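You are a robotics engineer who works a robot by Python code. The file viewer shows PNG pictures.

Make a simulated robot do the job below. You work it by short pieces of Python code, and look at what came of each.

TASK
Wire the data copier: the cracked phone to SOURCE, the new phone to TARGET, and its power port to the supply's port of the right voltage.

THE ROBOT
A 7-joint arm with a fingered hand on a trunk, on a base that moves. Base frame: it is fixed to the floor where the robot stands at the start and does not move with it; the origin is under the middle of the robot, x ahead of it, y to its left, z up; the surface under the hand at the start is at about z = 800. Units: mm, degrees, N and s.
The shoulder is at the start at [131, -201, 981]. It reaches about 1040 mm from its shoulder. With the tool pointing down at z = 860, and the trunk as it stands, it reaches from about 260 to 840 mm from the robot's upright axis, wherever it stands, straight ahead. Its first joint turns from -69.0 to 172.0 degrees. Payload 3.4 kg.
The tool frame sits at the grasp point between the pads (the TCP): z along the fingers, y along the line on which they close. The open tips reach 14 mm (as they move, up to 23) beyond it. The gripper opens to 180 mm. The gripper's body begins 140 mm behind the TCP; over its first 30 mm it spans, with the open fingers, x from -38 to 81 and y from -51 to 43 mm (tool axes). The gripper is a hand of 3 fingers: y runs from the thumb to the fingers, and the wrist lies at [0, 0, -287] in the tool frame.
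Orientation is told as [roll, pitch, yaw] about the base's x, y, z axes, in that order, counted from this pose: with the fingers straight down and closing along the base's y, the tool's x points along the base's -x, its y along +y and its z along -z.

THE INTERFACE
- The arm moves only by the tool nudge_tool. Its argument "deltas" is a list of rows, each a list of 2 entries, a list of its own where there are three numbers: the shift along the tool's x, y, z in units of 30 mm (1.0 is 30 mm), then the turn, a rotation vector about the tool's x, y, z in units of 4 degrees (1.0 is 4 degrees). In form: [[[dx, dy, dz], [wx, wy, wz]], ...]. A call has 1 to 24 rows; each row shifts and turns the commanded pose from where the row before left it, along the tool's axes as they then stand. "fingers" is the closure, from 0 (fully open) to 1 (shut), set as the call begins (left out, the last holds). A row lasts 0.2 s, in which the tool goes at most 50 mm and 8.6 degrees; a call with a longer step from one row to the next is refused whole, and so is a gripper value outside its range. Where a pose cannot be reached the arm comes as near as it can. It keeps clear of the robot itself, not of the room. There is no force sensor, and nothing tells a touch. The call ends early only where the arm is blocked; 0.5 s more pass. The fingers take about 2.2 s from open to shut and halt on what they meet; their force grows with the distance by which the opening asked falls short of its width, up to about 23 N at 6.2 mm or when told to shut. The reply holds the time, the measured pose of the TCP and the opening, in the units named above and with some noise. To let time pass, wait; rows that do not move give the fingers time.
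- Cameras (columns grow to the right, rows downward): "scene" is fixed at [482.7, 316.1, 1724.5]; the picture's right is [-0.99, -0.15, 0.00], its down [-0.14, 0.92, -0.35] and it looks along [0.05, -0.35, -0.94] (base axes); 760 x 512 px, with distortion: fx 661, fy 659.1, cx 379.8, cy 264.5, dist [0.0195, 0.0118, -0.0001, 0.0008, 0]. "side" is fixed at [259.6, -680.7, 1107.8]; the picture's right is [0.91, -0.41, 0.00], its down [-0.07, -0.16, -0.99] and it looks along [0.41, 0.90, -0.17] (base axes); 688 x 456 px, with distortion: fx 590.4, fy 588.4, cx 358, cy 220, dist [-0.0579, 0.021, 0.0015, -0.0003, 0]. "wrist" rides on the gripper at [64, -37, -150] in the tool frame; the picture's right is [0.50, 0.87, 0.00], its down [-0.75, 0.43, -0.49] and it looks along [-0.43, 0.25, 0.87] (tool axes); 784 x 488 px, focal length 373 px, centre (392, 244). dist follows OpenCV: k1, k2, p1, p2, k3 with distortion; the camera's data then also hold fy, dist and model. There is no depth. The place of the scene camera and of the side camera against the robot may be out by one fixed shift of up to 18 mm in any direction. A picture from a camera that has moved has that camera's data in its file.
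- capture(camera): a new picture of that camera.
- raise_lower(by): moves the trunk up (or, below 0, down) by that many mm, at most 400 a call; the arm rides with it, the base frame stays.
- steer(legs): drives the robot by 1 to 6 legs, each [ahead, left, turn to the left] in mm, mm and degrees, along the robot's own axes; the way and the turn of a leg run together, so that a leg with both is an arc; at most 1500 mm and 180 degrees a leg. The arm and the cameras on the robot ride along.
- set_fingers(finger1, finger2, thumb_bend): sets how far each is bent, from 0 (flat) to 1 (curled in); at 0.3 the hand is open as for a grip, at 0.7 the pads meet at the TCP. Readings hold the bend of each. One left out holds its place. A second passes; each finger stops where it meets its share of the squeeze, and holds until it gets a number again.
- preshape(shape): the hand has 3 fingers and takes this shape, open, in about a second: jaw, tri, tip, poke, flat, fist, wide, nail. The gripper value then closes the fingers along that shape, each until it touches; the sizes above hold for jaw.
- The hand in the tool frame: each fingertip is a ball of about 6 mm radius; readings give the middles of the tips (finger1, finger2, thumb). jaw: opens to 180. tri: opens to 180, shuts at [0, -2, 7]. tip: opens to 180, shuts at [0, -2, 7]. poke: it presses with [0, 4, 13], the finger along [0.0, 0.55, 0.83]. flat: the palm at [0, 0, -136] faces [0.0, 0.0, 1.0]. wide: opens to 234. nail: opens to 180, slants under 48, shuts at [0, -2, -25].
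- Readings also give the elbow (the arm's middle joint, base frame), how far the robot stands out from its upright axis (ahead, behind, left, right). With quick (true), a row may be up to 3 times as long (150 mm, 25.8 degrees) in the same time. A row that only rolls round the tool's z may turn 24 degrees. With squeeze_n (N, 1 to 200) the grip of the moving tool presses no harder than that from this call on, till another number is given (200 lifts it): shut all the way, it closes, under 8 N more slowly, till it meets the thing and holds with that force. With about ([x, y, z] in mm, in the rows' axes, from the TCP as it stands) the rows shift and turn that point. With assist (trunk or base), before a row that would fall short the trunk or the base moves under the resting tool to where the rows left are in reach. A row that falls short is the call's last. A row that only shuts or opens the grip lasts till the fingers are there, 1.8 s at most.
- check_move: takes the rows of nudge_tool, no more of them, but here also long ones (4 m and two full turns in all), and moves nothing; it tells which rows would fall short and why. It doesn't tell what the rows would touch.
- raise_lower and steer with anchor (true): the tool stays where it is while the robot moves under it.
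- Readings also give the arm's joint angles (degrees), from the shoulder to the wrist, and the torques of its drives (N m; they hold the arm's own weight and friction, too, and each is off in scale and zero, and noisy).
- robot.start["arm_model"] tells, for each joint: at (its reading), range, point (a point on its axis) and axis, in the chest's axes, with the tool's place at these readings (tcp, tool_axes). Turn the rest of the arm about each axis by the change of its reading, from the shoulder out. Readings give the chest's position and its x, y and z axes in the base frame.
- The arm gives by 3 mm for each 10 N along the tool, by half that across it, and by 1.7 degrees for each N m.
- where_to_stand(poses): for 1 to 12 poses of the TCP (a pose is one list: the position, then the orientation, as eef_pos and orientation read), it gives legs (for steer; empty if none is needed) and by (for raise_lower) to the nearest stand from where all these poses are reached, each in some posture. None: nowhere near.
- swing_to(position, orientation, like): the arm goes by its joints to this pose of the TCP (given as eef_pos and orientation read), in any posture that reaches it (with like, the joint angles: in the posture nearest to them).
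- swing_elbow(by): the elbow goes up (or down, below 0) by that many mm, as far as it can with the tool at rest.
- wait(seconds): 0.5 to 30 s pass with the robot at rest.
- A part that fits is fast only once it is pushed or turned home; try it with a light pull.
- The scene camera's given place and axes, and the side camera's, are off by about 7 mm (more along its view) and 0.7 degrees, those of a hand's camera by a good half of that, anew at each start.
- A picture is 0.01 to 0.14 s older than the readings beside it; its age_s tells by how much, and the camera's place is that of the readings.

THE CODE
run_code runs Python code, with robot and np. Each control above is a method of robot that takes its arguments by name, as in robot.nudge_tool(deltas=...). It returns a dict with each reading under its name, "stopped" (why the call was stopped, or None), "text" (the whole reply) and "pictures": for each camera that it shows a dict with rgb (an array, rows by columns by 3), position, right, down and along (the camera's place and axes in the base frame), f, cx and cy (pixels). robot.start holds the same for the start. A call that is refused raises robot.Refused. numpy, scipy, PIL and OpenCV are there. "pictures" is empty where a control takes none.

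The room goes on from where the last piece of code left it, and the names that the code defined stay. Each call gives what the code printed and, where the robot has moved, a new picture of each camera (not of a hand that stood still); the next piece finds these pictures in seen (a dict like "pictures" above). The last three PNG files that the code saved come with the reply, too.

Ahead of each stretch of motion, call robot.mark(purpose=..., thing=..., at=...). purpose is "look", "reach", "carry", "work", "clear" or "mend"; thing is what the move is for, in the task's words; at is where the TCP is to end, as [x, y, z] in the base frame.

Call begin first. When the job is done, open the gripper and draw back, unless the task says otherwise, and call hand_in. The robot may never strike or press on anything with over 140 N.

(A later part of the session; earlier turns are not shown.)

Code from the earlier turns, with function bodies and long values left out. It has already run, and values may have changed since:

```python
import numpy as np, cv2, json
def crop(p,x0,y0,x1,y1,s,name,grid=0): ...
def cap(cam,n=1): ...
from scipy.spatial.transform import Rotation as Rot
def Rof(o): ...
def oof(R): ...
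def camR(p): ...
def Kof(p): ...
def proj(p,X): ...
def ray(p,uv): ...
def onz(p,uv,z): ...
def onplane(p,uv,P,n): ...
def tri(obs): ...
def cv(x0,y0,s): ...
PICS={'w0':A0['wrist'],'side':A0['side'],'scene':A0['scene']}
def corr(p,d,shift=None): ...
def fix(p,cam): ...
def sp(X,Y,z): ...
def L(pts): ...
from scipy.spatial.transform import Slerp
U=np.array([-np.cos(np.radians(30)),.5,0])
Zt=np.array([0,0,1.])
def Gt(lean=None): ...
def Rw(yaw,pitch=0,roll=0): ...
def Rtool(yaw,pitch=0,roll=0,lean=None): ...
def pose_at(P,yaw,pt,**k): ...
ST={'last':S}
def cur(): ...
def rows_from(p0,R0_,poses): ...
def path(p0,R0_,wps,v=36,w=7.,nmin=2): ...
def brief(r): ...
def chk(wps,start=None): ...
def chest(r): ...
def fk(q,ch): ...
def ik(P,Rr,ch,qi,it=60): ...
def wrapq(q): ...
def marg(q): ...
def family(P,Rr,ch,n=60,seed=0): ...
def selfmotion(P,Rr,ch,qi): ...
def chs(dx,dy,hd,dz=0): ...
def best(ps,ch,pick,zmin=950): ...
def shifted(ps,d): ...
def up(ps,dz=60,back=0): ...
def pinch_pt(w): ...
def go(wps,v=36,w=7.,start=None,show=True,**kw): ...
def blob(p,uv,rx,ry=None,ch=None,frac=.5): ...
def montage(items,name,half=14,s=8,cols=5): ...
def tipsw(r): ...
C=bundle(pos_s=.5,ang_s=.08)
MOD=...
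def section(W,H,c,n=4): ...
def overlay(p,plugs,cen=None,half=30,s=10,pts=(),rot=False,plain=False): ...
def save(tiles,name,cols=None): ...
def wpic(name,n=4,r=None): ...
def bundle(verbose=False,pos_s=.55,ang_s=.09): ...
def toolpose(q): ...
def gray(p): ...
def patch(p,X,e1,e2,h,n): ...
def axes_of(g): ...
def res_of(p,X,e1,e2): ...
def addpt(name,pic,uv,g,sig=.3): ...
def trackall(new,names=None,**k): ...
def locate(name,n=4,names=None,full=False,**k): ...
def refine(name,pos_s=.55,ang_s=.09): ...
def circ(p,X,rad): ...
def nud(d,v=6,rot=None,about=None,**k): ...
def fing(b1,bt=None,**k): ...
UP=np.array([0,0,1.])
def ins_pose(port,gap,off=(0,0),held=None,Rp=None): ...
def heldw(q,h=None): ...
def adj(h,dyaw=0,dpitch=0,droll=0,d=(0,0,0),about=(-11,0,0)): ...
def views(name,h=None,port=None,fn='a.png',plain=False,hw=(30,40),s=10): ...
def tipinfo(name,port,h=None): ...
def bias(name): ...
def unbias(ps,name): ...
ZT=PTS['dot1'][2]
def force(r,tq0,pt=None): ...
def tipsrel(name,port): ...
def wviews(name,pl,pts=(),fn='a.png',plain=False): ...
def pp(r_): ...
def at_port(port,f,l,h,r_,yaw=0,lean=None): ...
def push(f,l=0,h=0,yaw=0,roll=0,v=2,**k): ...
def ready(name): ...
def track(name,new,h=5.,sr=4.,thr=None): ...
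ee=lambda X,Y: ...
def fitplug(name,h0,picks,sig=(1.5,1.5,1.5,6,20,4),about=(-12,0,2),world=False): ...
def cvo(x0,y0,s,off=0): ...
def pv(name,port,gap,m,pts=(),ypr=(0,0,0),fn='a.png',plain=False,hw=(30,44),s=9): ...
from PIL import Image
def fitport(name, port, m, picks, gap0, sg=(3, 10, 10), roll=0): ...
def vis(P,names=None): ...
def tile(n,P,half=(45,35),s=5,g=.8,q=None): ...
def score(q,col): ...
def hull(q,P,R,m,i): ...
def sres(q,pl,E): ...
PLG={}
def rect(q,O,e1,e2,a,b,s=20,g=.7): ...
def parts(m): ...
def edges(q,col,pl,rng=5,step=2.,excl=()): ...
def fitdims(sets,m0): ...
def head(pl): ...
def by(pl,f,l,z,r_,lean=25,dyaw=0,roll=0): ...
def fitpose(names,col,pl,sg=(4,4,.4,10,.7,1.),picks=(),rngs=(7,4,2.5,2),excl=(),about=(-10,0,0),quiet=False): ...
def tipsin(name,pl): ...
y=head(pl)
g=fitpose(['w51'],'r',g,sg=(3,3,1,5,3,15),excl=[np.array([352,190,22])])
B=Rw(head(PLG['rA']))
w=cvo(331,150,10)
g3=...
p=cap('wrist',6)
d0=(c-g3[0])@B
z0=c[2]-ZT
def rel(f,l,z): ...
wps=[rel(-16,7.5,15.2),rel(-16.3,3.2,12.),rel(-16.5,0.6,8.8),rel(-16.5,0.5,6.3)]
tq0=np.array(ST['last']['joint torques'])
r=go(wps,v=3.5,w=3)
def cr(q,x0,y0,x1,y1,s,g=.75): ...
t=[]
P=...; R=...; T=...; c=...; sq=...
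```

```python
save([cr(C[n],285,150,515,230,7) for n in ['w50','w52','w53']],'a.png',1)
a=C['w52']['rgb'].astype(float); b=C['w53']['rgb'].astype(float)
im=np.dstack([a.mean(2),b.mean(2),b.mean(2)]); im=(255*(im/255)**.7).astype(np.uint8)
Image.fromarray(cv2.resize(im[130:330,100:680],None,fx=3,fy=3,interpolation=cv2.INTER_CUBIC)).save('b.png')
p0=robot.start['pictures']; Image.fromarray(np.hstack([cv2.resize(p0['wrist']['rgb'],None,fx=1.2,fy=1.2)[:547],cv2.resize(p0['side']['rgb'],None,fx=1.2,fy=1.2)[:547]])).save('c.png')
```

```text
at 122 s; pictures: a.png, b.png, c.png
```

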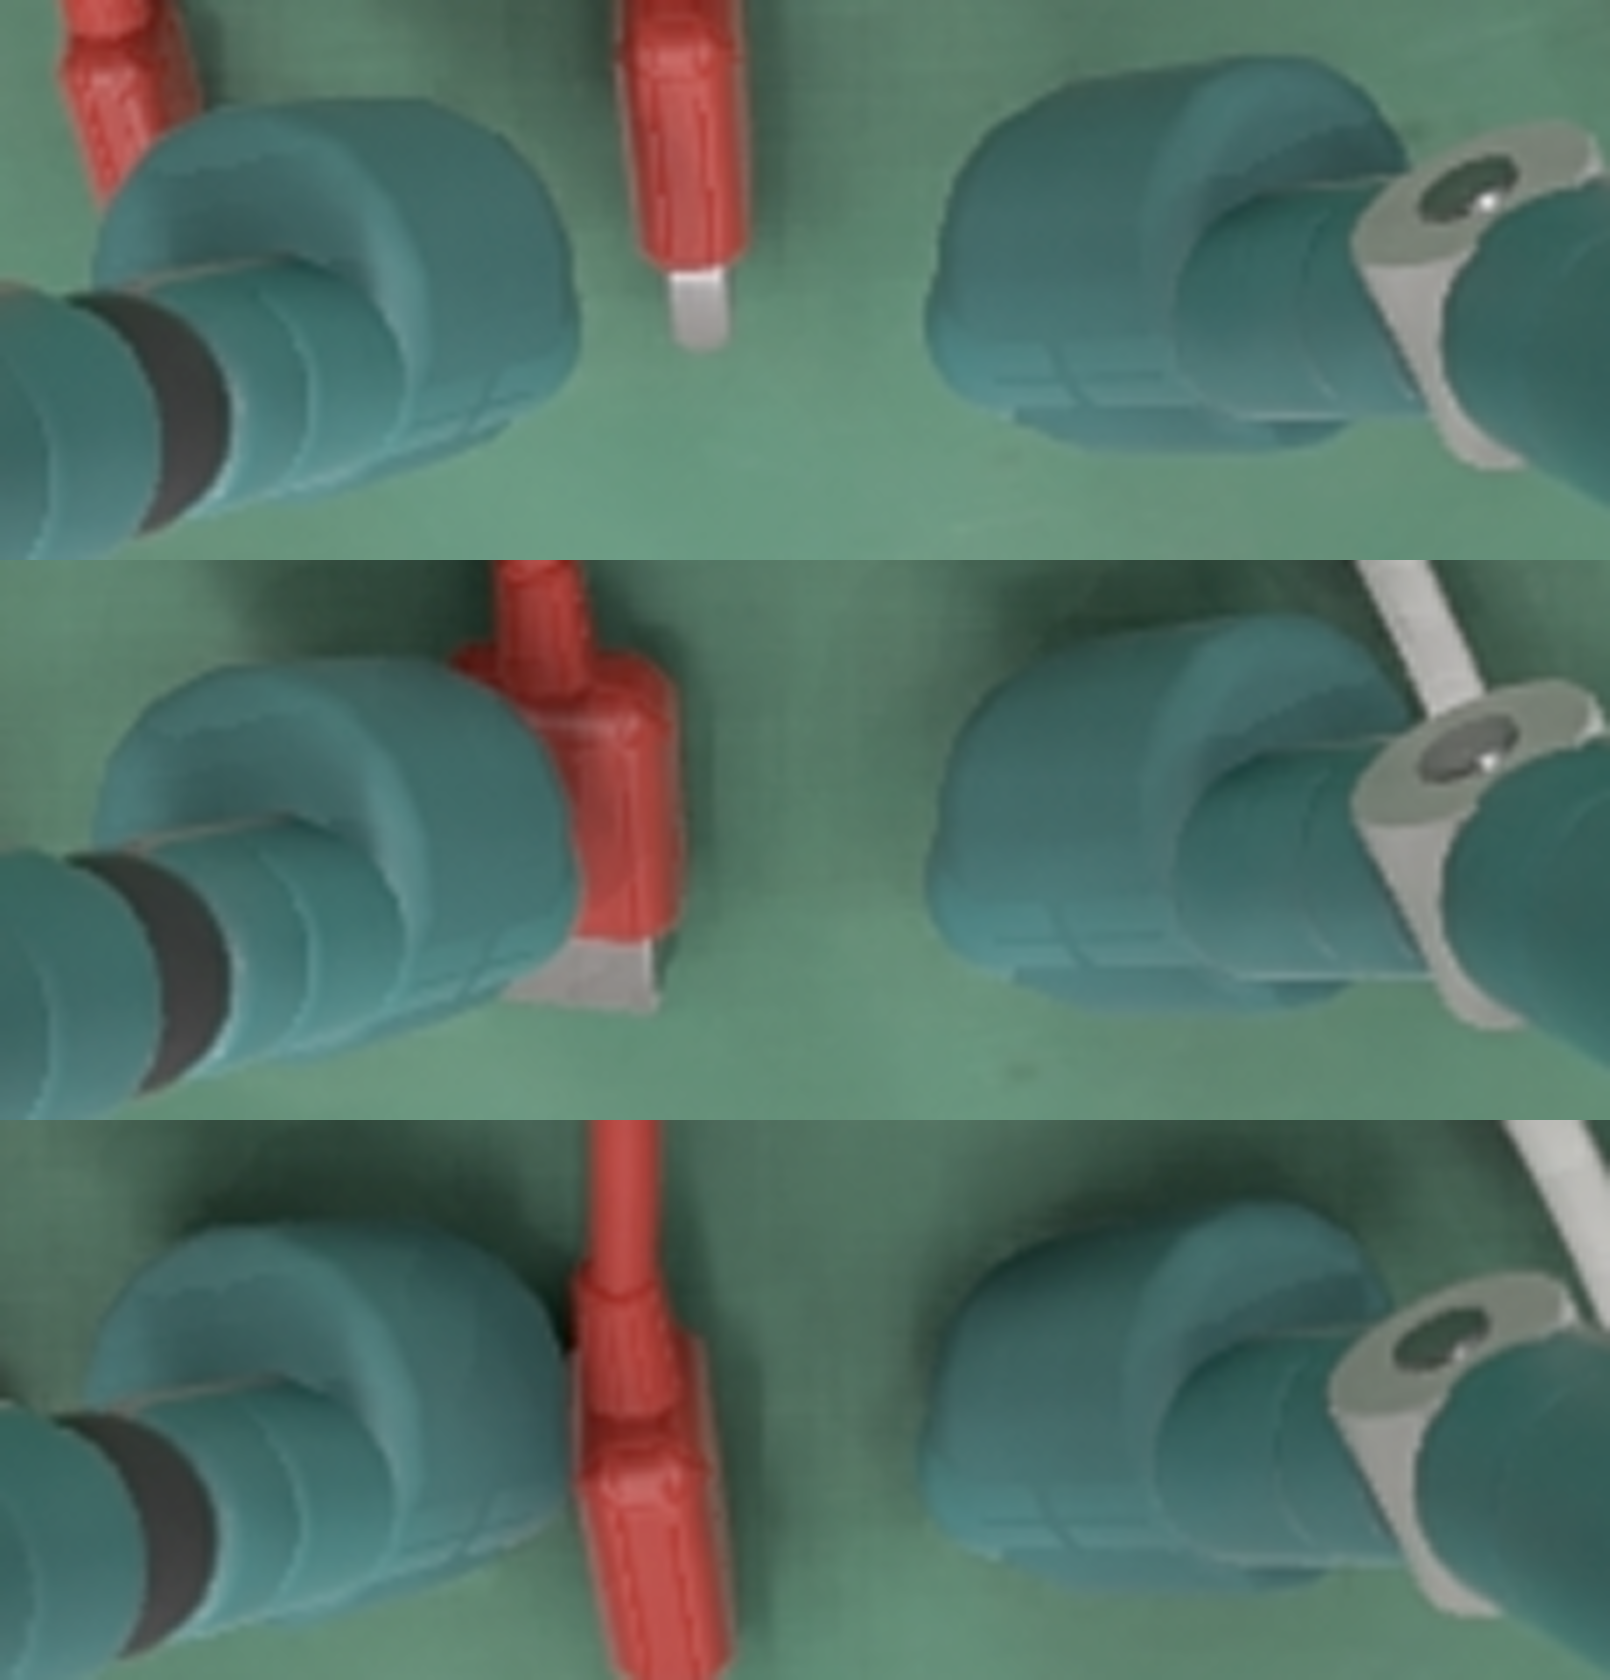

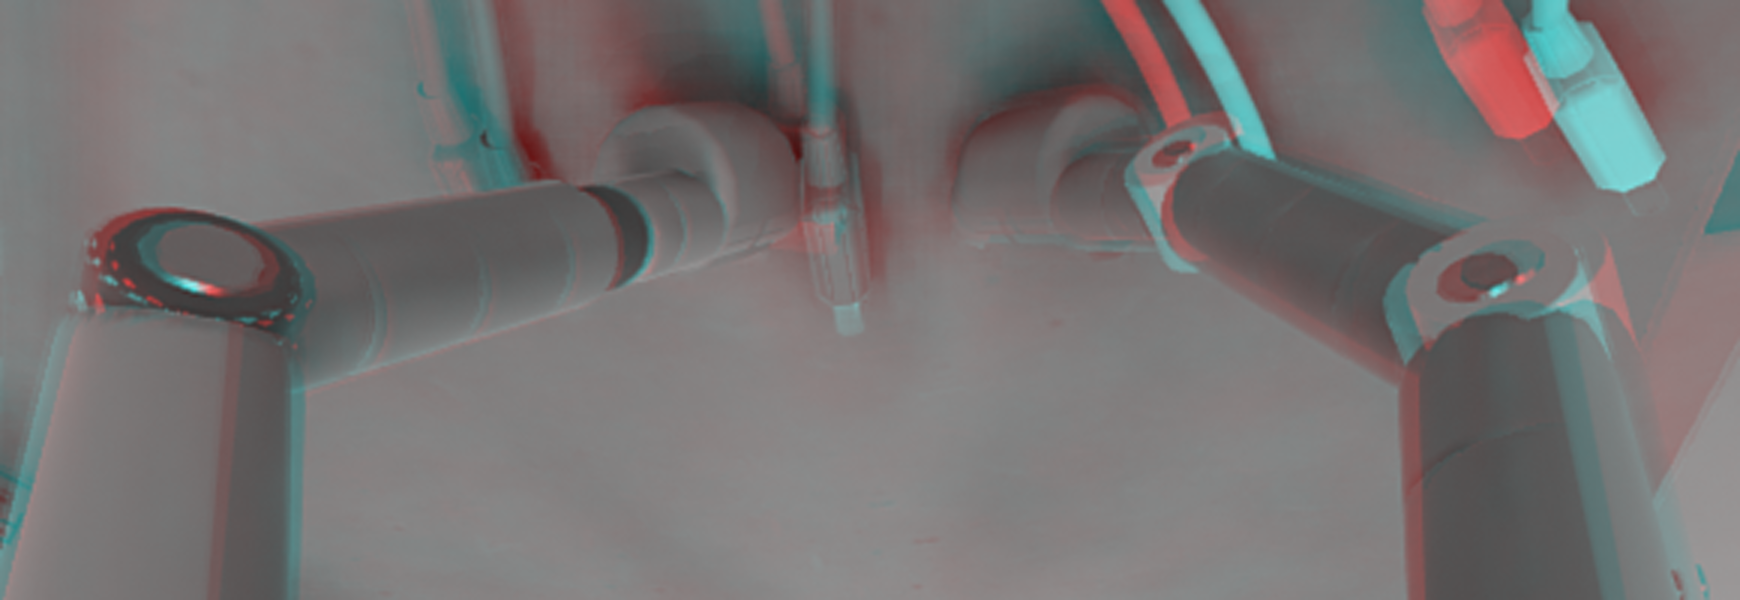

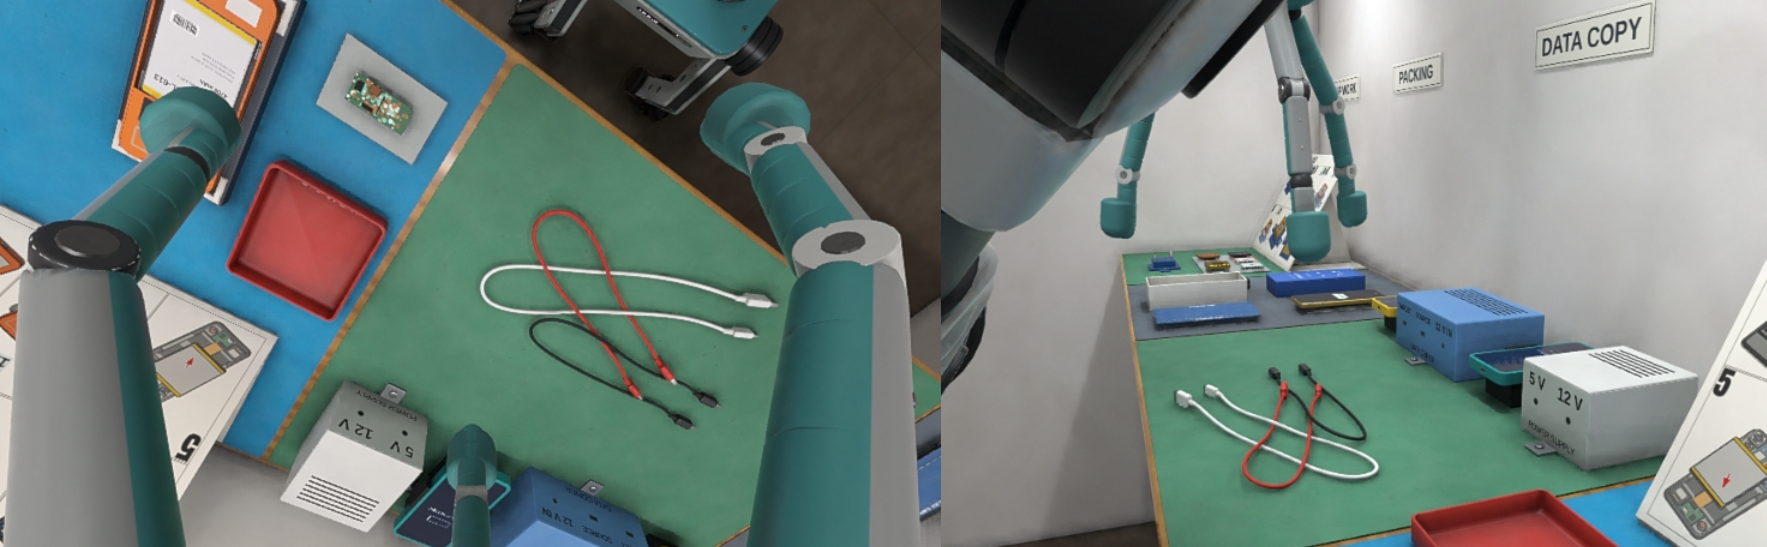

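```python
w=cvo(356,165,10)
g=(np.r_[(g3[0]+B@[0,-4,0])[:2],ZT+8.2],Rw(y+4,0,90),MOD['A'])
g=fitpose(['w53'],'r',g,sg=(3,3,.4,5,1,6),picks=[('w53',(10.2,6,0),w(278,765),.7),('w53',(-29.5,0,0),w(175,None),.6)])
PLG['rA']=g; T=tipsin('w53',g)
def rb(r_): return 0.7-(r_-6.3)/255.
def f2pt(r2,z=7.): return U*r2+Zt*z
def by2(pl,f,l,z,pt,lean=35,roll=0,dyaw=0):
    y=head(pl); P=pl[0]+Rw(y)@np.array([f,l,0]); P[2]=ZT+z
    return pose_at(P,y+dyaw,pt,lean=lean,roll=roll)
F2=f2pt(3.,6.)
b53=bias('w53'); bz=np.array([b53[0][0],b53[0][1],0.])
a=by2(g,-7,-12.5,33,F2,roll=3.5); a=(a[0]+bz,b53[1]@a[1])
for nm,t in [('f1',[27*.866,27*.5,7]),('th',[0,-18,7]),('f2',F2)]: print(nm,((a[0]+a[1]@np.array(t)-g[0])@Rw(head(g))+[0,0,8.2]).round(1))
P,R=ST['cmd']
robot.mark(purpose='mend',thing='red data cable, big plug',at=a[0].tolist())
r=go([(P+UP*13+B@[0,-3,0],Slerp([0,1],Rot.from_matrix([R,a[1]]))(.45).as_matrix()),a],v=7,w=3.)
r=robot.set_fingers(finger1=rb(27),thumb_bend=rb(18.5),finger2=0.713); ST['last']=r; brief(r)
locate('w54')
def tips3(name,pl):
    P,R=toolpose(C[name]); T=P+PICS[name]['tips']@R.T; d=(T-pl[0])@Rw(head(pl)); d[:,2]=T[:,2]-ZT; print('f1,f2,thumb (fwd,left,over mat)',d.round(1).tolist()); return T
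T=tips3('w54',g)
sq,cq=ready('w54')
save([overlay(C['w54'],[g],half=(85,70),s=5,pts=T),overlay(sq,[g],half=(40,40),s=9,pts=T)],'a.png')
```

```text
dx [ 0.03  0.35 -0.15  0.07  0.07 -0.92] P [482.55  91.66 809.03] ypr [73.91  0.07 89.08] n [43] rms [0.33] picks [-1.1 -0.  -0.6] sd [0.78 0.11 0.43 0.49 0.95 1.31]
tips (fwd,left,up) from plug front [[-13.6, 23.3, -1.3], [-16.8, -10.0, 1.1]] over mat [6.7 9.2]
f1 [-19.4   9.2  24.3]
th [-15.5 -29.8  24.6]
f2 [ -6.3 -14.6  33.1]
rows 7 err [ 0.15 -0.38  1.11] [0.29 0.32 0.02]
{'stopped': None, 'clock': 124.5, 'eef_pos': [493.6, 75.5, 838.3], 'orientation': [22.6, -27.6, 37.5], 'bend': [0.64, 0.08, 0.64], 'fingertips': [[17.1, 10.5, 6.6], [-109.7, 63.8, -8.4], [-0.7, -20.1, 7.6]], 'joint angles': [102.6, 58.5, -65.3, 82.2, -68.6, 85.6, 71.3], 'joint torques': [20.22, 2.72, 9.81, 0.08, 0.97, -0.27, -0.08], 'elbow': [156.1, -228.3, 956.9]}
{'stopped': None, 'clock': 125.8, 'eef_pos': [493.6, 75.5, 838.5], 'orientation': [22.6, -27.7, 37.5], 'bend': [0.61, 0.49, 0.65], 'fingertips': [[22.7, 13.0, 6.6], [-45.3, 24.9, 16.1], [0.6, -17.6, 6.5]], 'joint angles': [102.6, 58.5, -65.3, 82.2, -68.5, 85.6, 71.3], 'joint torques': [20.13, 2.28, 9.28, 0.56, 0.87, -0.19, -0.06], 'elbow': [156.1, -228.3, 956.9]}
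w54 [('cV', 0.99, [0.1, 0.2]), ('c12', 0.99, [0.1, 0.2])]
cost 0.0 n 2
w54 tool [492.96  75.31 839.25] minus cmd [-0.49 -0.58  2.07] [0.36 0.26 0.04]
f1,f2,thumb (fwd,left,over mat) [[-20.0, 8.8, 26.7], [38.7, -16.3, 54.6], [-16.6, -28.8, 26.7]]
at 126 s; pictures: scene, wrist, side, a.png
```

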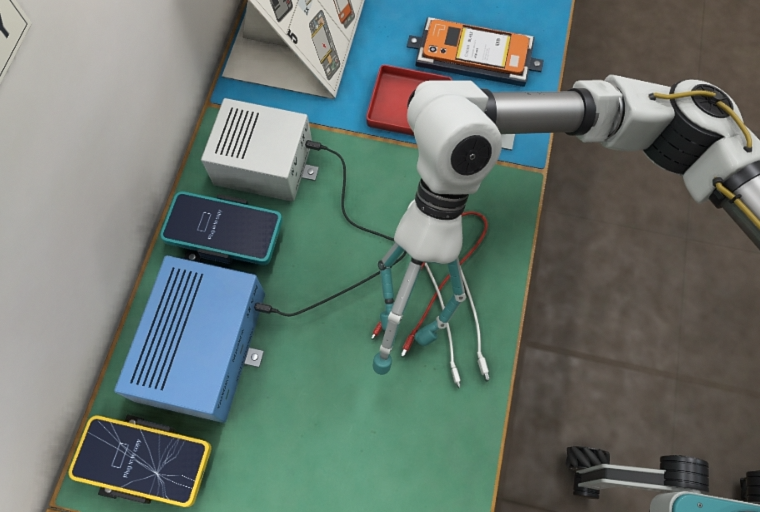

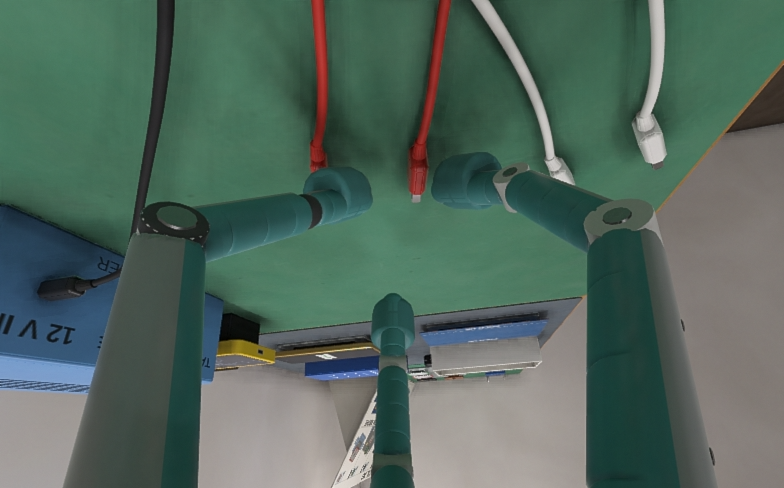

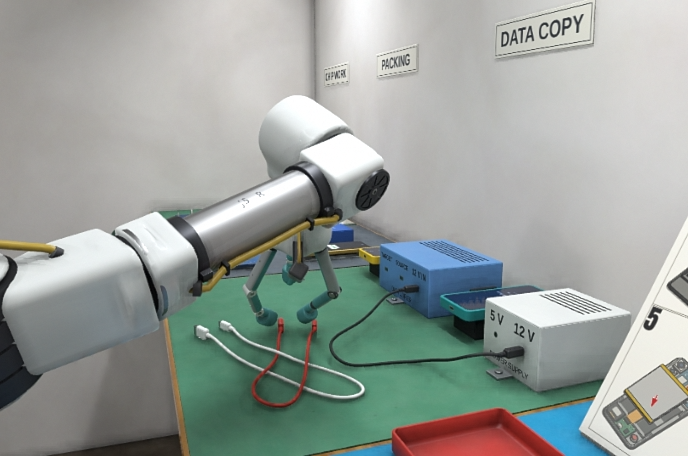

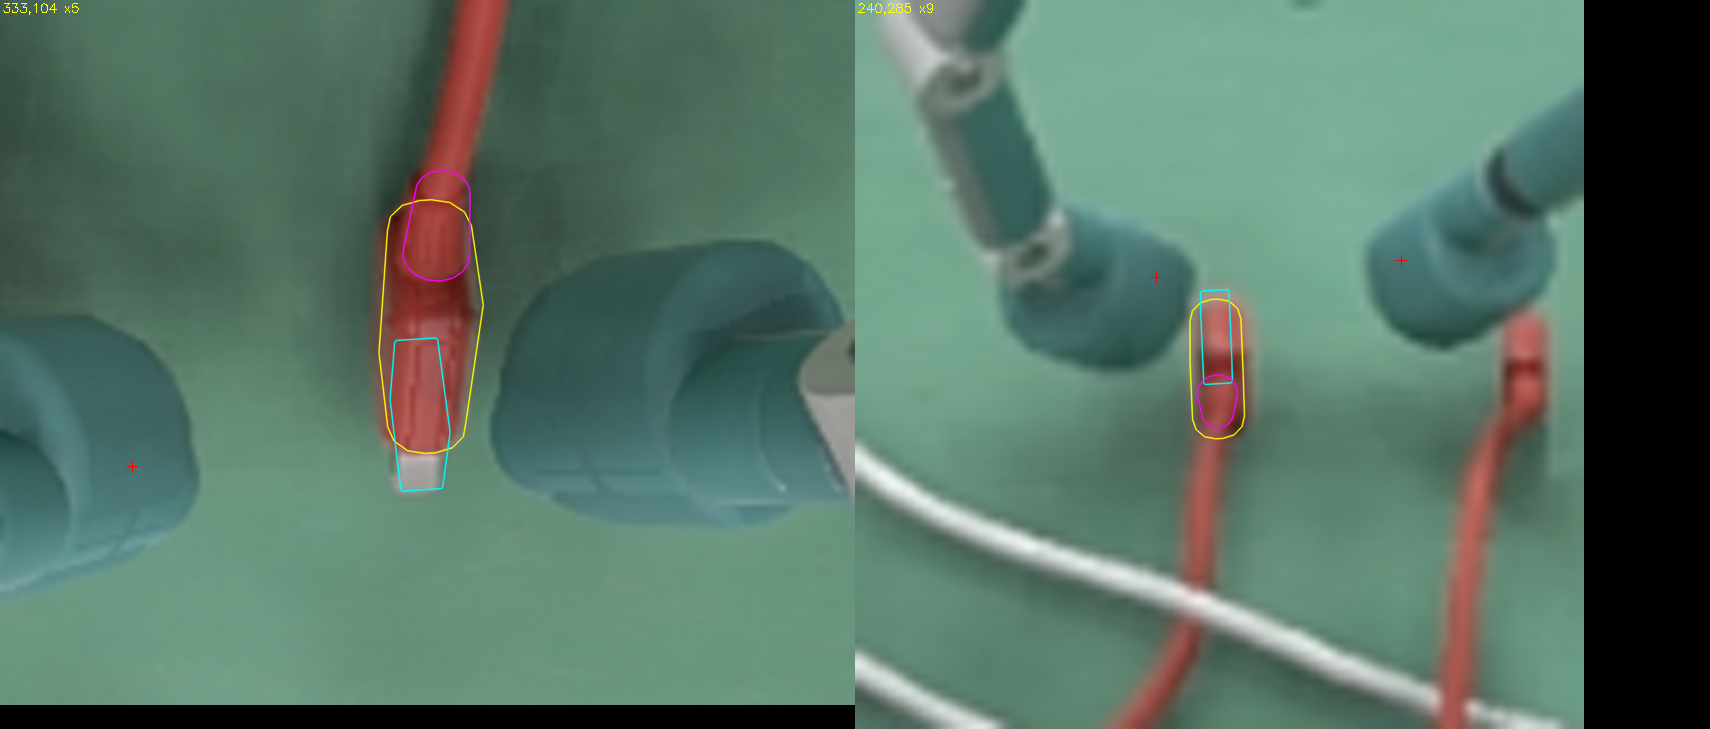

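```python
r=robot.wait(seconds=0.7); ST['last']=r; brief(r)
locate('w55'); T=tips3('w55',g)
sq,cq=ready('w55')
save([overlay(C['w55'],[g],half=(85,70),s=5,pts=T,cen=(400,200)),overlay(sq,[g],half=(40,40),s=9,pts=T)],'a.png')
```

```text
{'stopped': None, 'clock': 126.5, 'eef_pos': [493.6, 75.5, 838.4], 'orientation': [22.6, -27.7, 37.5], 'bend': [0.61, 0.68, 0.65], 'fingertips': [[22.7, 13.0, 6.6], [-9.3, 4.7, 10.0], [0.6, -17.6, 6.5]], 'joint angles': [102.6, 58.5, -65.3, 82.2, -68.5, 85.6, 71.3], 'joint torques': [20.54, 2.06, 9.72, 0.14, 0.86, -0.25, -0.07], 'elbow': [156.1, -228.3, 956.9]}
w55 [('cV', 0.99, [0.0, 0.1]), ('c12', 0.99, [0.0, 0.1])]
cost 0.0 n 2
w55 tool [492.95  75.33 839.2 ] minus cmd [-0.5  -0.55  2.02] [0.36 0.25 0.04]
f1,f2,thumb (fwd,left,over mat) [[-19.9, 8.8, 26.7], [1.5, -14.9, 36.0], [-16.6, -28.8, 26.6]]
at 127 s; pictures: scene, wrist, side, a.png
```

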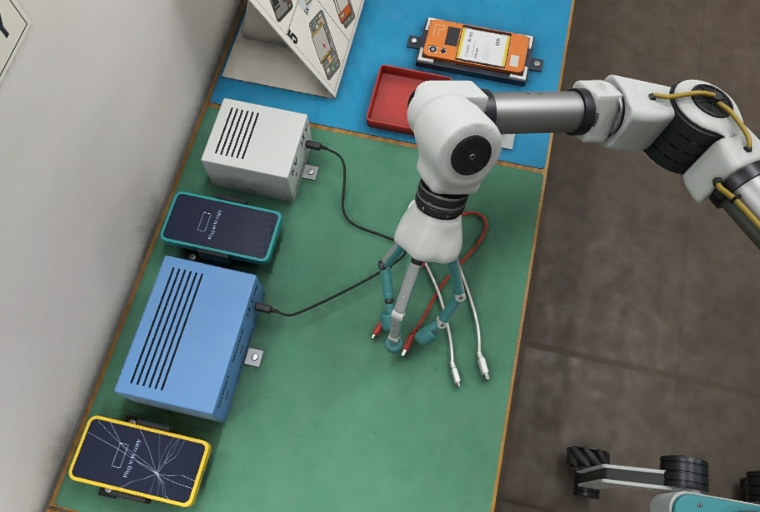

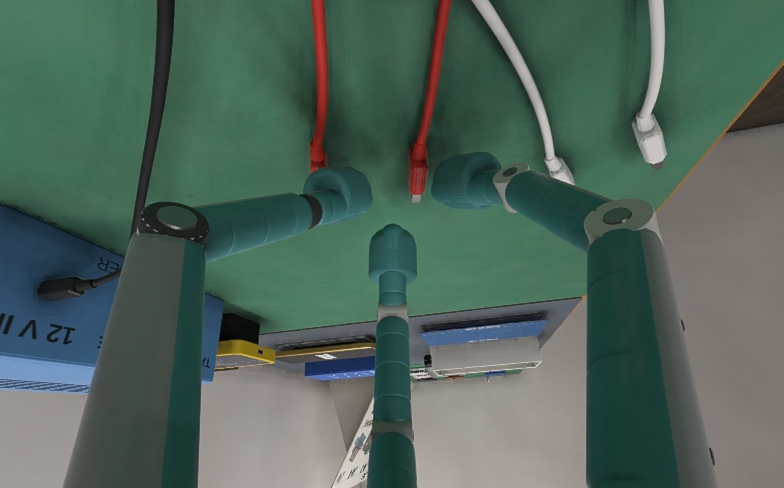

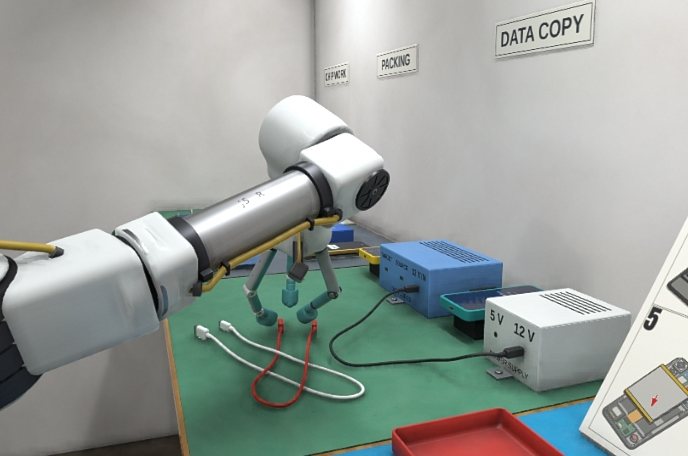

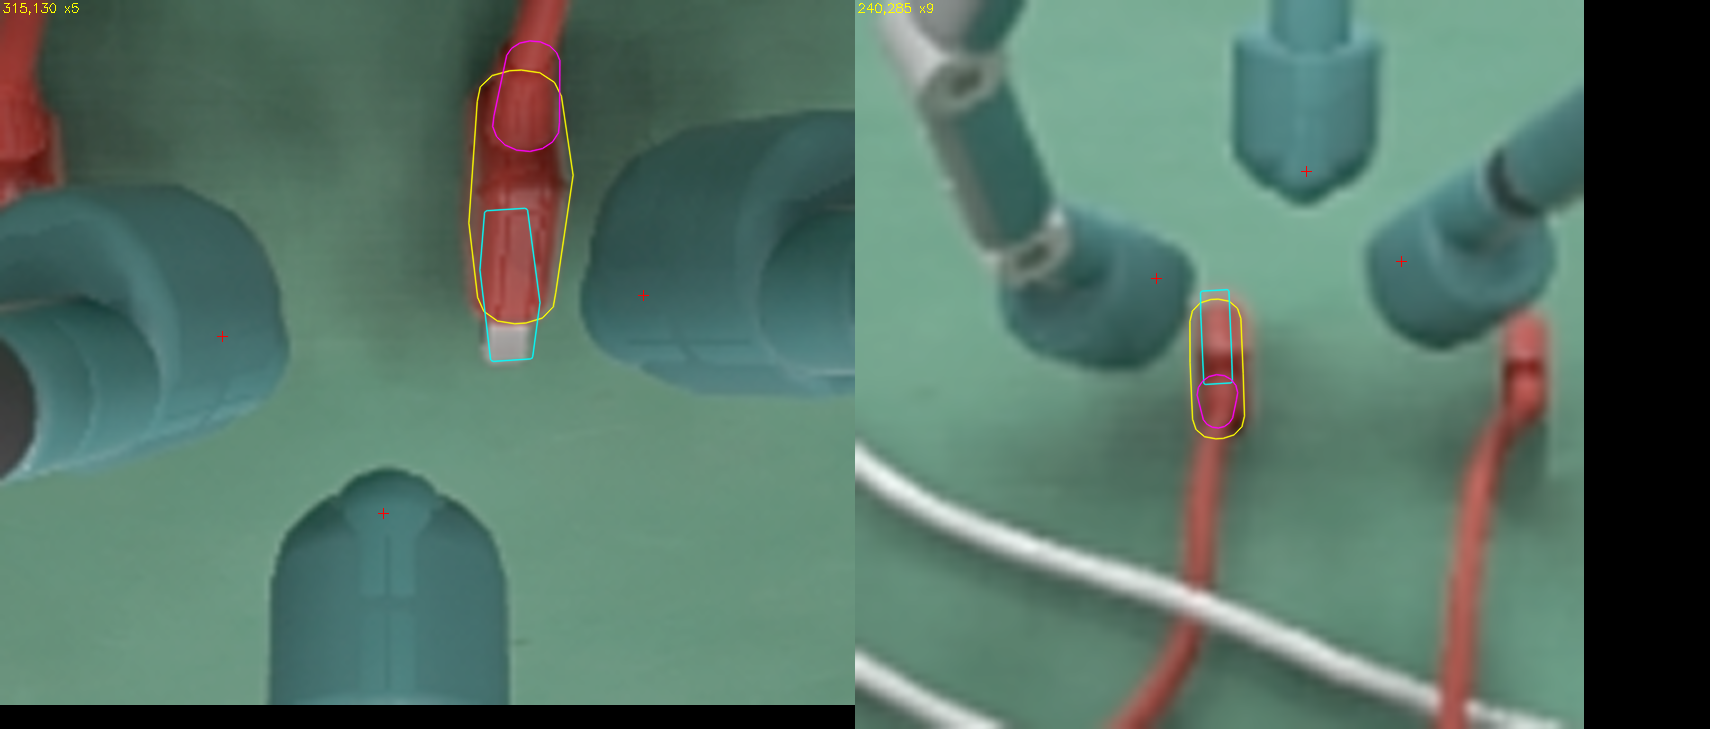

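```python
g=fitpose(['w55'],'r',g,sg=(2,2,.3,3,.7,2))
T=tips3('w55',g); B=Rw(head(g)); P,R=ST['cmd']
dl=11.7-((T[0]-g[0])@B)[1]
wps=[(P+B@[0,dl,-5],R),(P+B@[0,dl,-18.0],R)]
robot.mark(purpose='work',thing='red data cable, big plug: roll it flat and hold it',at=wps[-1][0].tolist())
r=go(wps,v=5)
locate('w56'); T=tips3('w56',g)
sq,cq=ready('w56')
save([overlay(C['w56'],[g],half=(85,70),s=5,pts=T,cen=(400,200)),overlay(sq,[g],half=(40,40),s=9,pts=T)],'a.png')
```

```text
dx [ 0.62 -0.65 -0.01  0.58  0.05 -0.06] P [483.25  92.1  809.02] ypr [74.49  0.12 89.02] n [36] rms [0.23] picks [] sd [0.94 0.12 0.29 1.   0.7  1.91]
f1,f2,thumb (fwd,left,over mat) [[-20.5, 9.6, 26.7], [0.7, -14.3, 36.0], [-17.5, -28.1, 26.6]]
rows 6 err [-0.9  -1.05  0.41] [0.29 0.32 0.02]
{'stopped': None, 'clock': 128.1, 'eef_pos': [490.5, 75.4, 819.6], 'orientation': [22.6, -27.6, 37.5], 'bend': [0.61, 0.71, 0.65], 'fingertips': [[22.7, 13.0, 6.6], [-3.5, 1.9, 6.2], [0.6, -17.6, 6.5]], 'joint angles': [100.6, 59.4, -65.5, 83.5, -68.8, 83.8, 70.7], 'joint torques': [19.6, 3.26, 9.54, 0.67, 0.79, -0.3, -0.12], 'elbow': [150.3, -230.8, 948.5]}
w56 [('c12', 0.99, [0.2, -0.9]), ('dot4', 0.74, [-0.1, 0.6])]
cost 1.9 n 2
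w56 tool [489.85  75.27 820.52] minus cmd [-1.54 -1.18  1.34] [0.25 0.16 0.  ]
f1,f2,thumb (fwd,left,over mat) [[-21.4, 12.5, 8.0], [-7.6, -10.8, 16.7], [-18.4, -25.1, 8.0]]
at 128 s; pictures: scene, wrist, side, a.png
```

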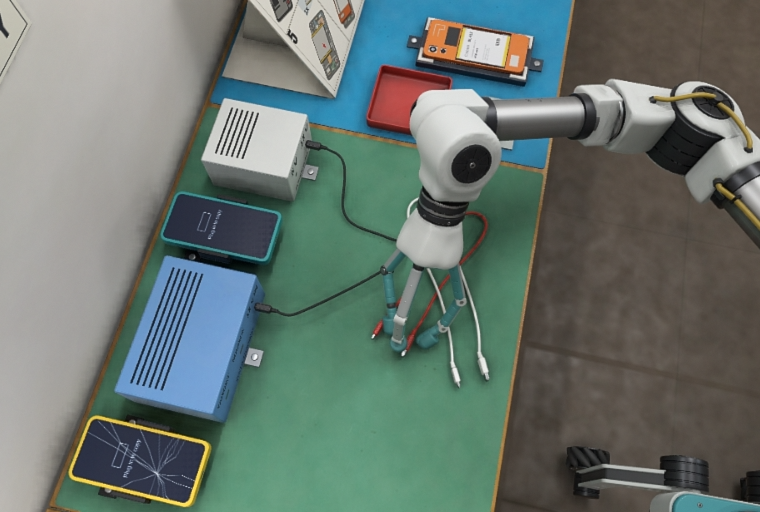

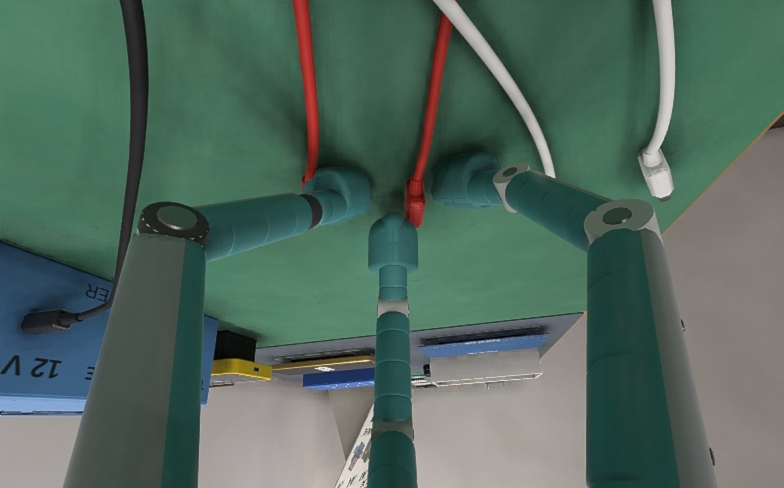

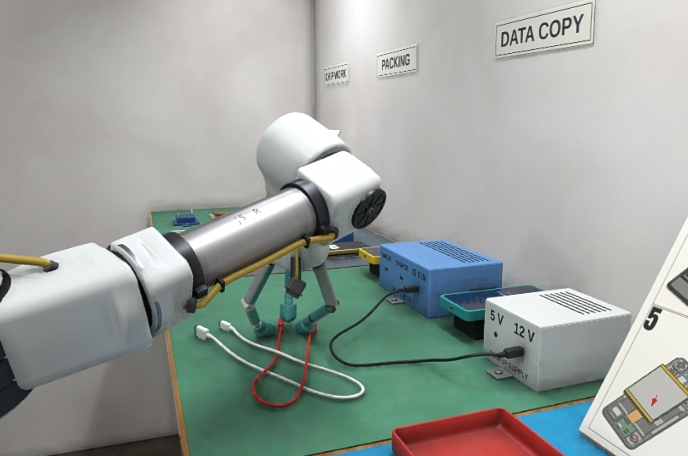

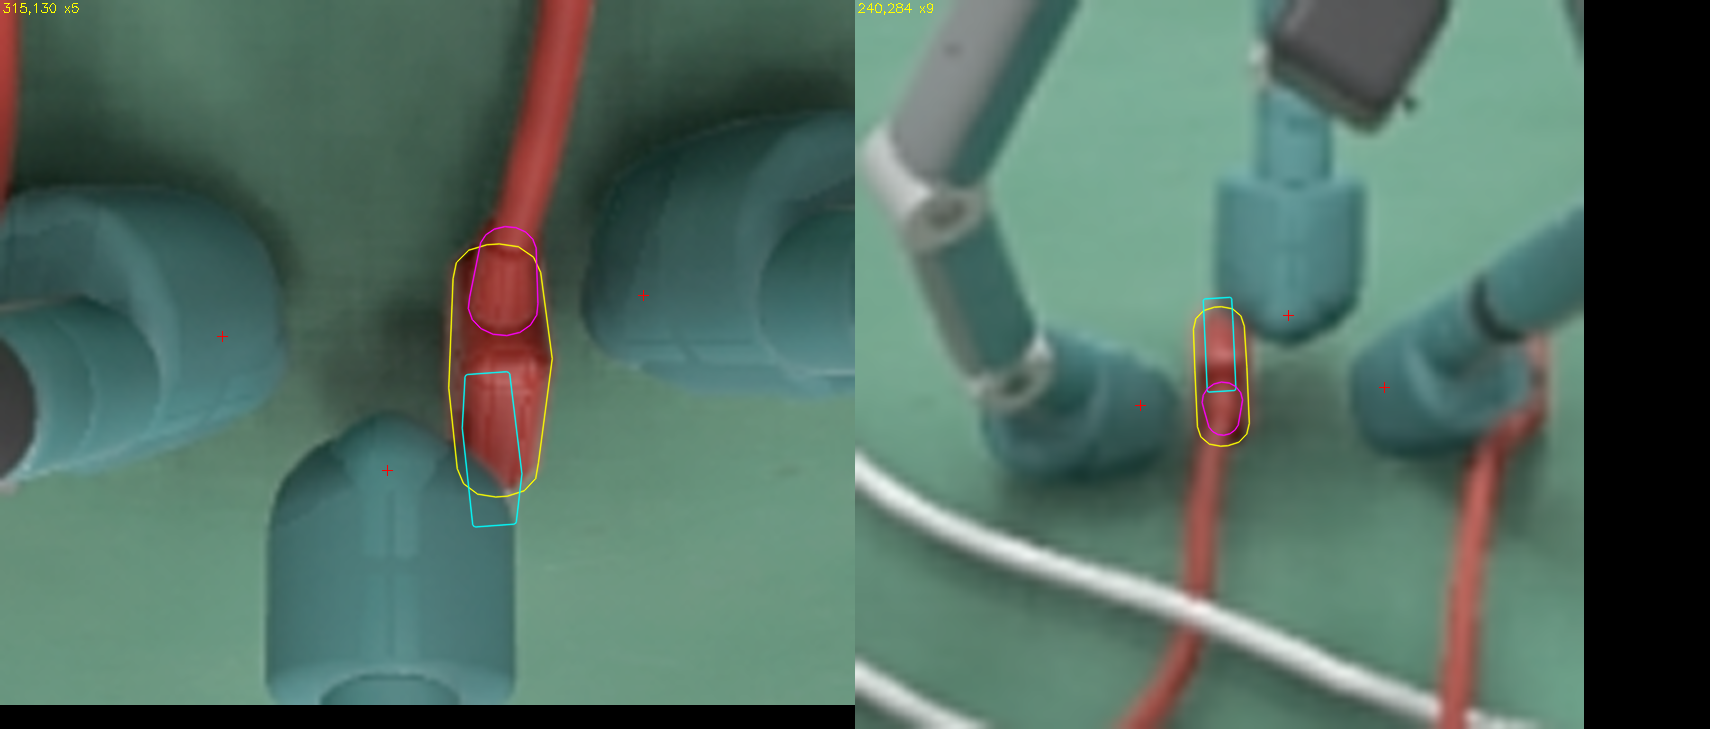

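```python
P,R=ST['cmd']
wps=[(P+B@[0.3,3,0.2],R),(P+B@[0.6,9,1.2],R),(P+B@[0.8,16,0.8],R),(P+B@[1.,22,0.],R)]
r=go(wps,v=3.5)
locate('w57')
g4=(np.r_[(g[0]+B@[0,11.8,0])[:2],ZT+4.8],Rw(head(g),0,7),MOD['A'])
T=tips3('w57',g4)
sq,cq=ready('w57')
save([overlay(C['w57'],[g4],half=(55,45),s=8,pts=T,cen=(398,195)),overlay(sq,[g4],half=(30,30),s=12,pts=T)],'a.png')
```

```text
rows 9 err [ 0.13 -0.7   0.51] [0.35 0.24 0.02]
{'stopped': None, 'clock': 130.2, 'eef_pos': [470.6, 82.6, 819.7], 'orientation': [22.6, -27.7, 37.5], 'bend': [0.61, 0.71, 0.65], 'fingertips': [[22.7, 13.0, 6.6], [-3.5, 1.9, 6.2], [0.6, -17.6, 6.5]], 'joint angles': [99.7, 61.5, -65.0, 88.3, -68.6, 82.5, 73.1], 'joint torques': [18.23, 3.42, 9.34, 0.57, 0.86, -0.16, -0.01], 'elbow': [135.3, -240.2, 950.7]}
w57 [('psrc', 0.95, [-1.5, -0.4]), ('dot2', 0.76, [0.3, -0.4]), ('cCE', 0.98, [-0.2, -0.7]), ('cCO', 0.95, [-0.9, 0.4]), ('dot4', 0.84, [0.2, 1.2])]
cost 18.3 n 5
w57 tool [470.02  82.12 820.19] minus cmd [-0.44 -1.17  1.  ] [0.38 0.16 0.08]
f1,f2,thumb (fwd,left,over mat) [[-20.1, 21.7, 7.6], [-6.3, -1.7, 16.4], [-17.1, -16.0, 7.6]]
at 130 s; pictures: scene, wrist, side, a.png
```

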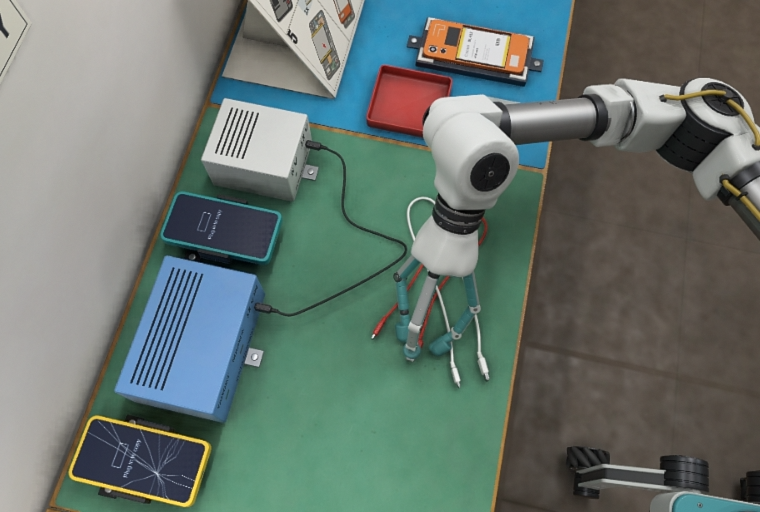

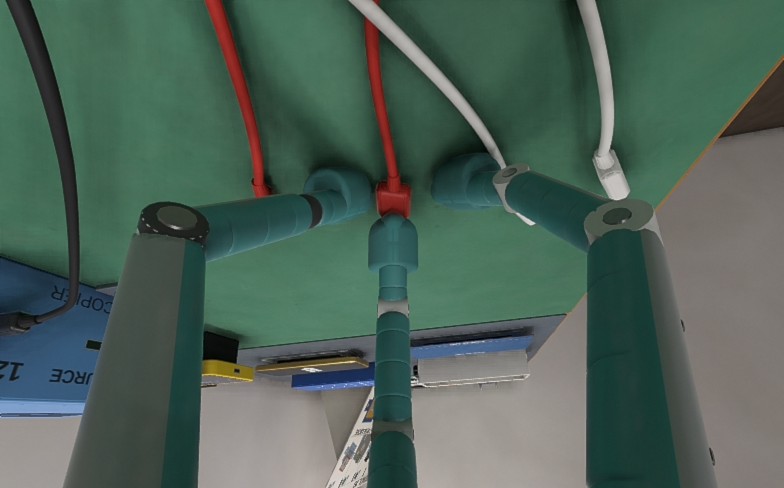

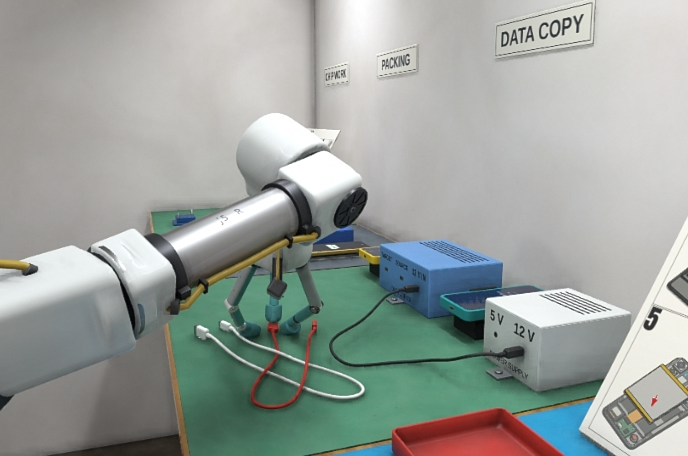

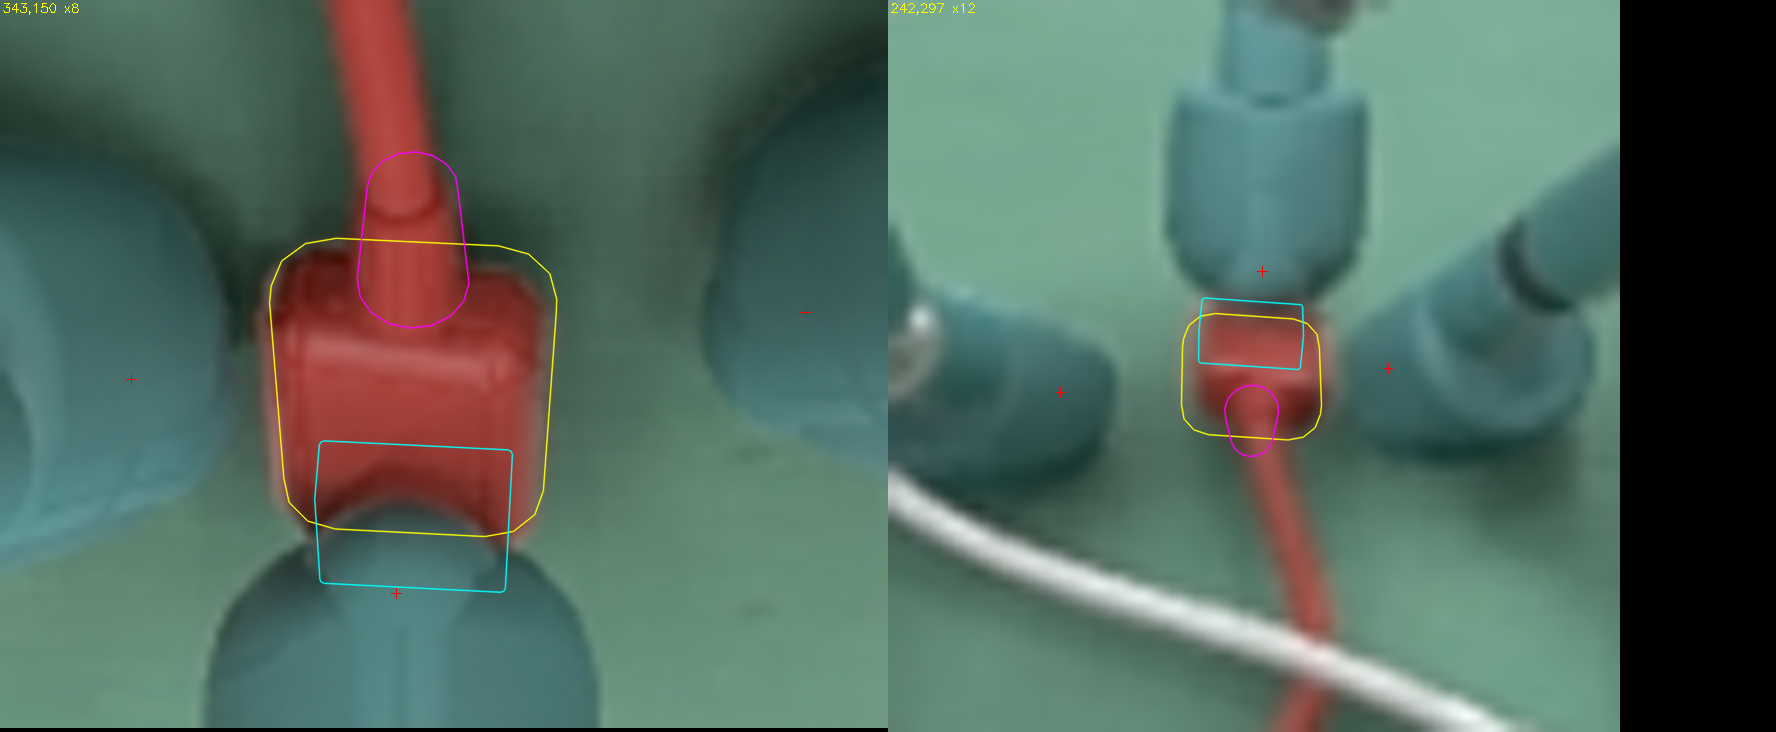

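```python
robot.mark(purpose='reach',thing='red data cable, big plug',at=(ST['cmd'][0]-UP*3).tolist())
r=robot.set_fingers(finger1=rb(18.3),thumb_bend=rb(18.3),finger2=0.713); ST['last']=r; tq0=np.array(r['joint torques'])
r=nud(-UP*3.0,v=2,rot=-3.5*B[:,0],about=np.array([-3.5,1.9,12.]),w=2.); print(force(r,tq0))
locate('w58')
g4=(np.r_[(g[0]+B@[0,11.0,0])[:2],ZT+4.],Rw(head(g),0,0),MOD['A'])
g4=fitpose(['w58'],'r',g4,sg=(3,3,.3,4,1.5,4),excl=[np.array([393,228,19])])
T=tips3('w58',g4)
sq,cq=ready('w58')
save([overlay(C['w58'],[g4],half=(55,45),s=8,pts=T,cen=(398,195)),overlay(sq,[g4],half=(30,30),s=12,pts=T)],'a.png')
```

```text
rows 3 err [-1.32  0.08  1.91] [0.11 0.14 0.05]
{'stopped': None, 'clock': 132.9, 'eef_pos': [468.7, 83.5, 818.1], 'orientation': [19.1, -29.7, 39.2], 'bend': [0.66, 0.71, 0.63], 'fingertips': [[13.3, 7.9, 6.9], [-3.5, 1.9, 6.2], [0.0, -19.1, 5.3]], 'joint angles': [99.0, 63.2, -64.5, 91.8, -70.6, 79.7, 73.0], 'joint torques': [16.36, 3.56, 8.67, 0.07, 0.24, -0.08, 0.02], 'elbow': [126.5, -244.6, 948.3]}
[ 0.79 -0.29 -2.24]
w58 [('psrc', 0.93, [1.6, -2.2]), ('cCE', 0.94, [3.0, -2.4]), ('cCO', 0.93, [2.4, -1.6]), ('dot4', 0.77, [-1.0, 1.0])]
cost 23.2 n 4
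w58 tool [468.7   81.29 819.87] minus cmd [-1.32 -2.13  3.68] [ 0.15 -0.25 -0.1 ]
dx [1.15 0.53 0.   0.5  0.45 2.34] P [472.37  96.32 804.92] ypr [74.99  0.45  2.34] n [39] rms [0.37] picks [] sd [0.59 0.11 0.29 0.7  1.49 2.82]
f1,f2,thumb (fwd,left,over mat) [[-17.5, 13.1, 8.8], [-8.7, -0.6, 16.1], [-20.5, -16.9, 9.2]]
at 133 s; pictures: scene, wrist, side, a.png
```

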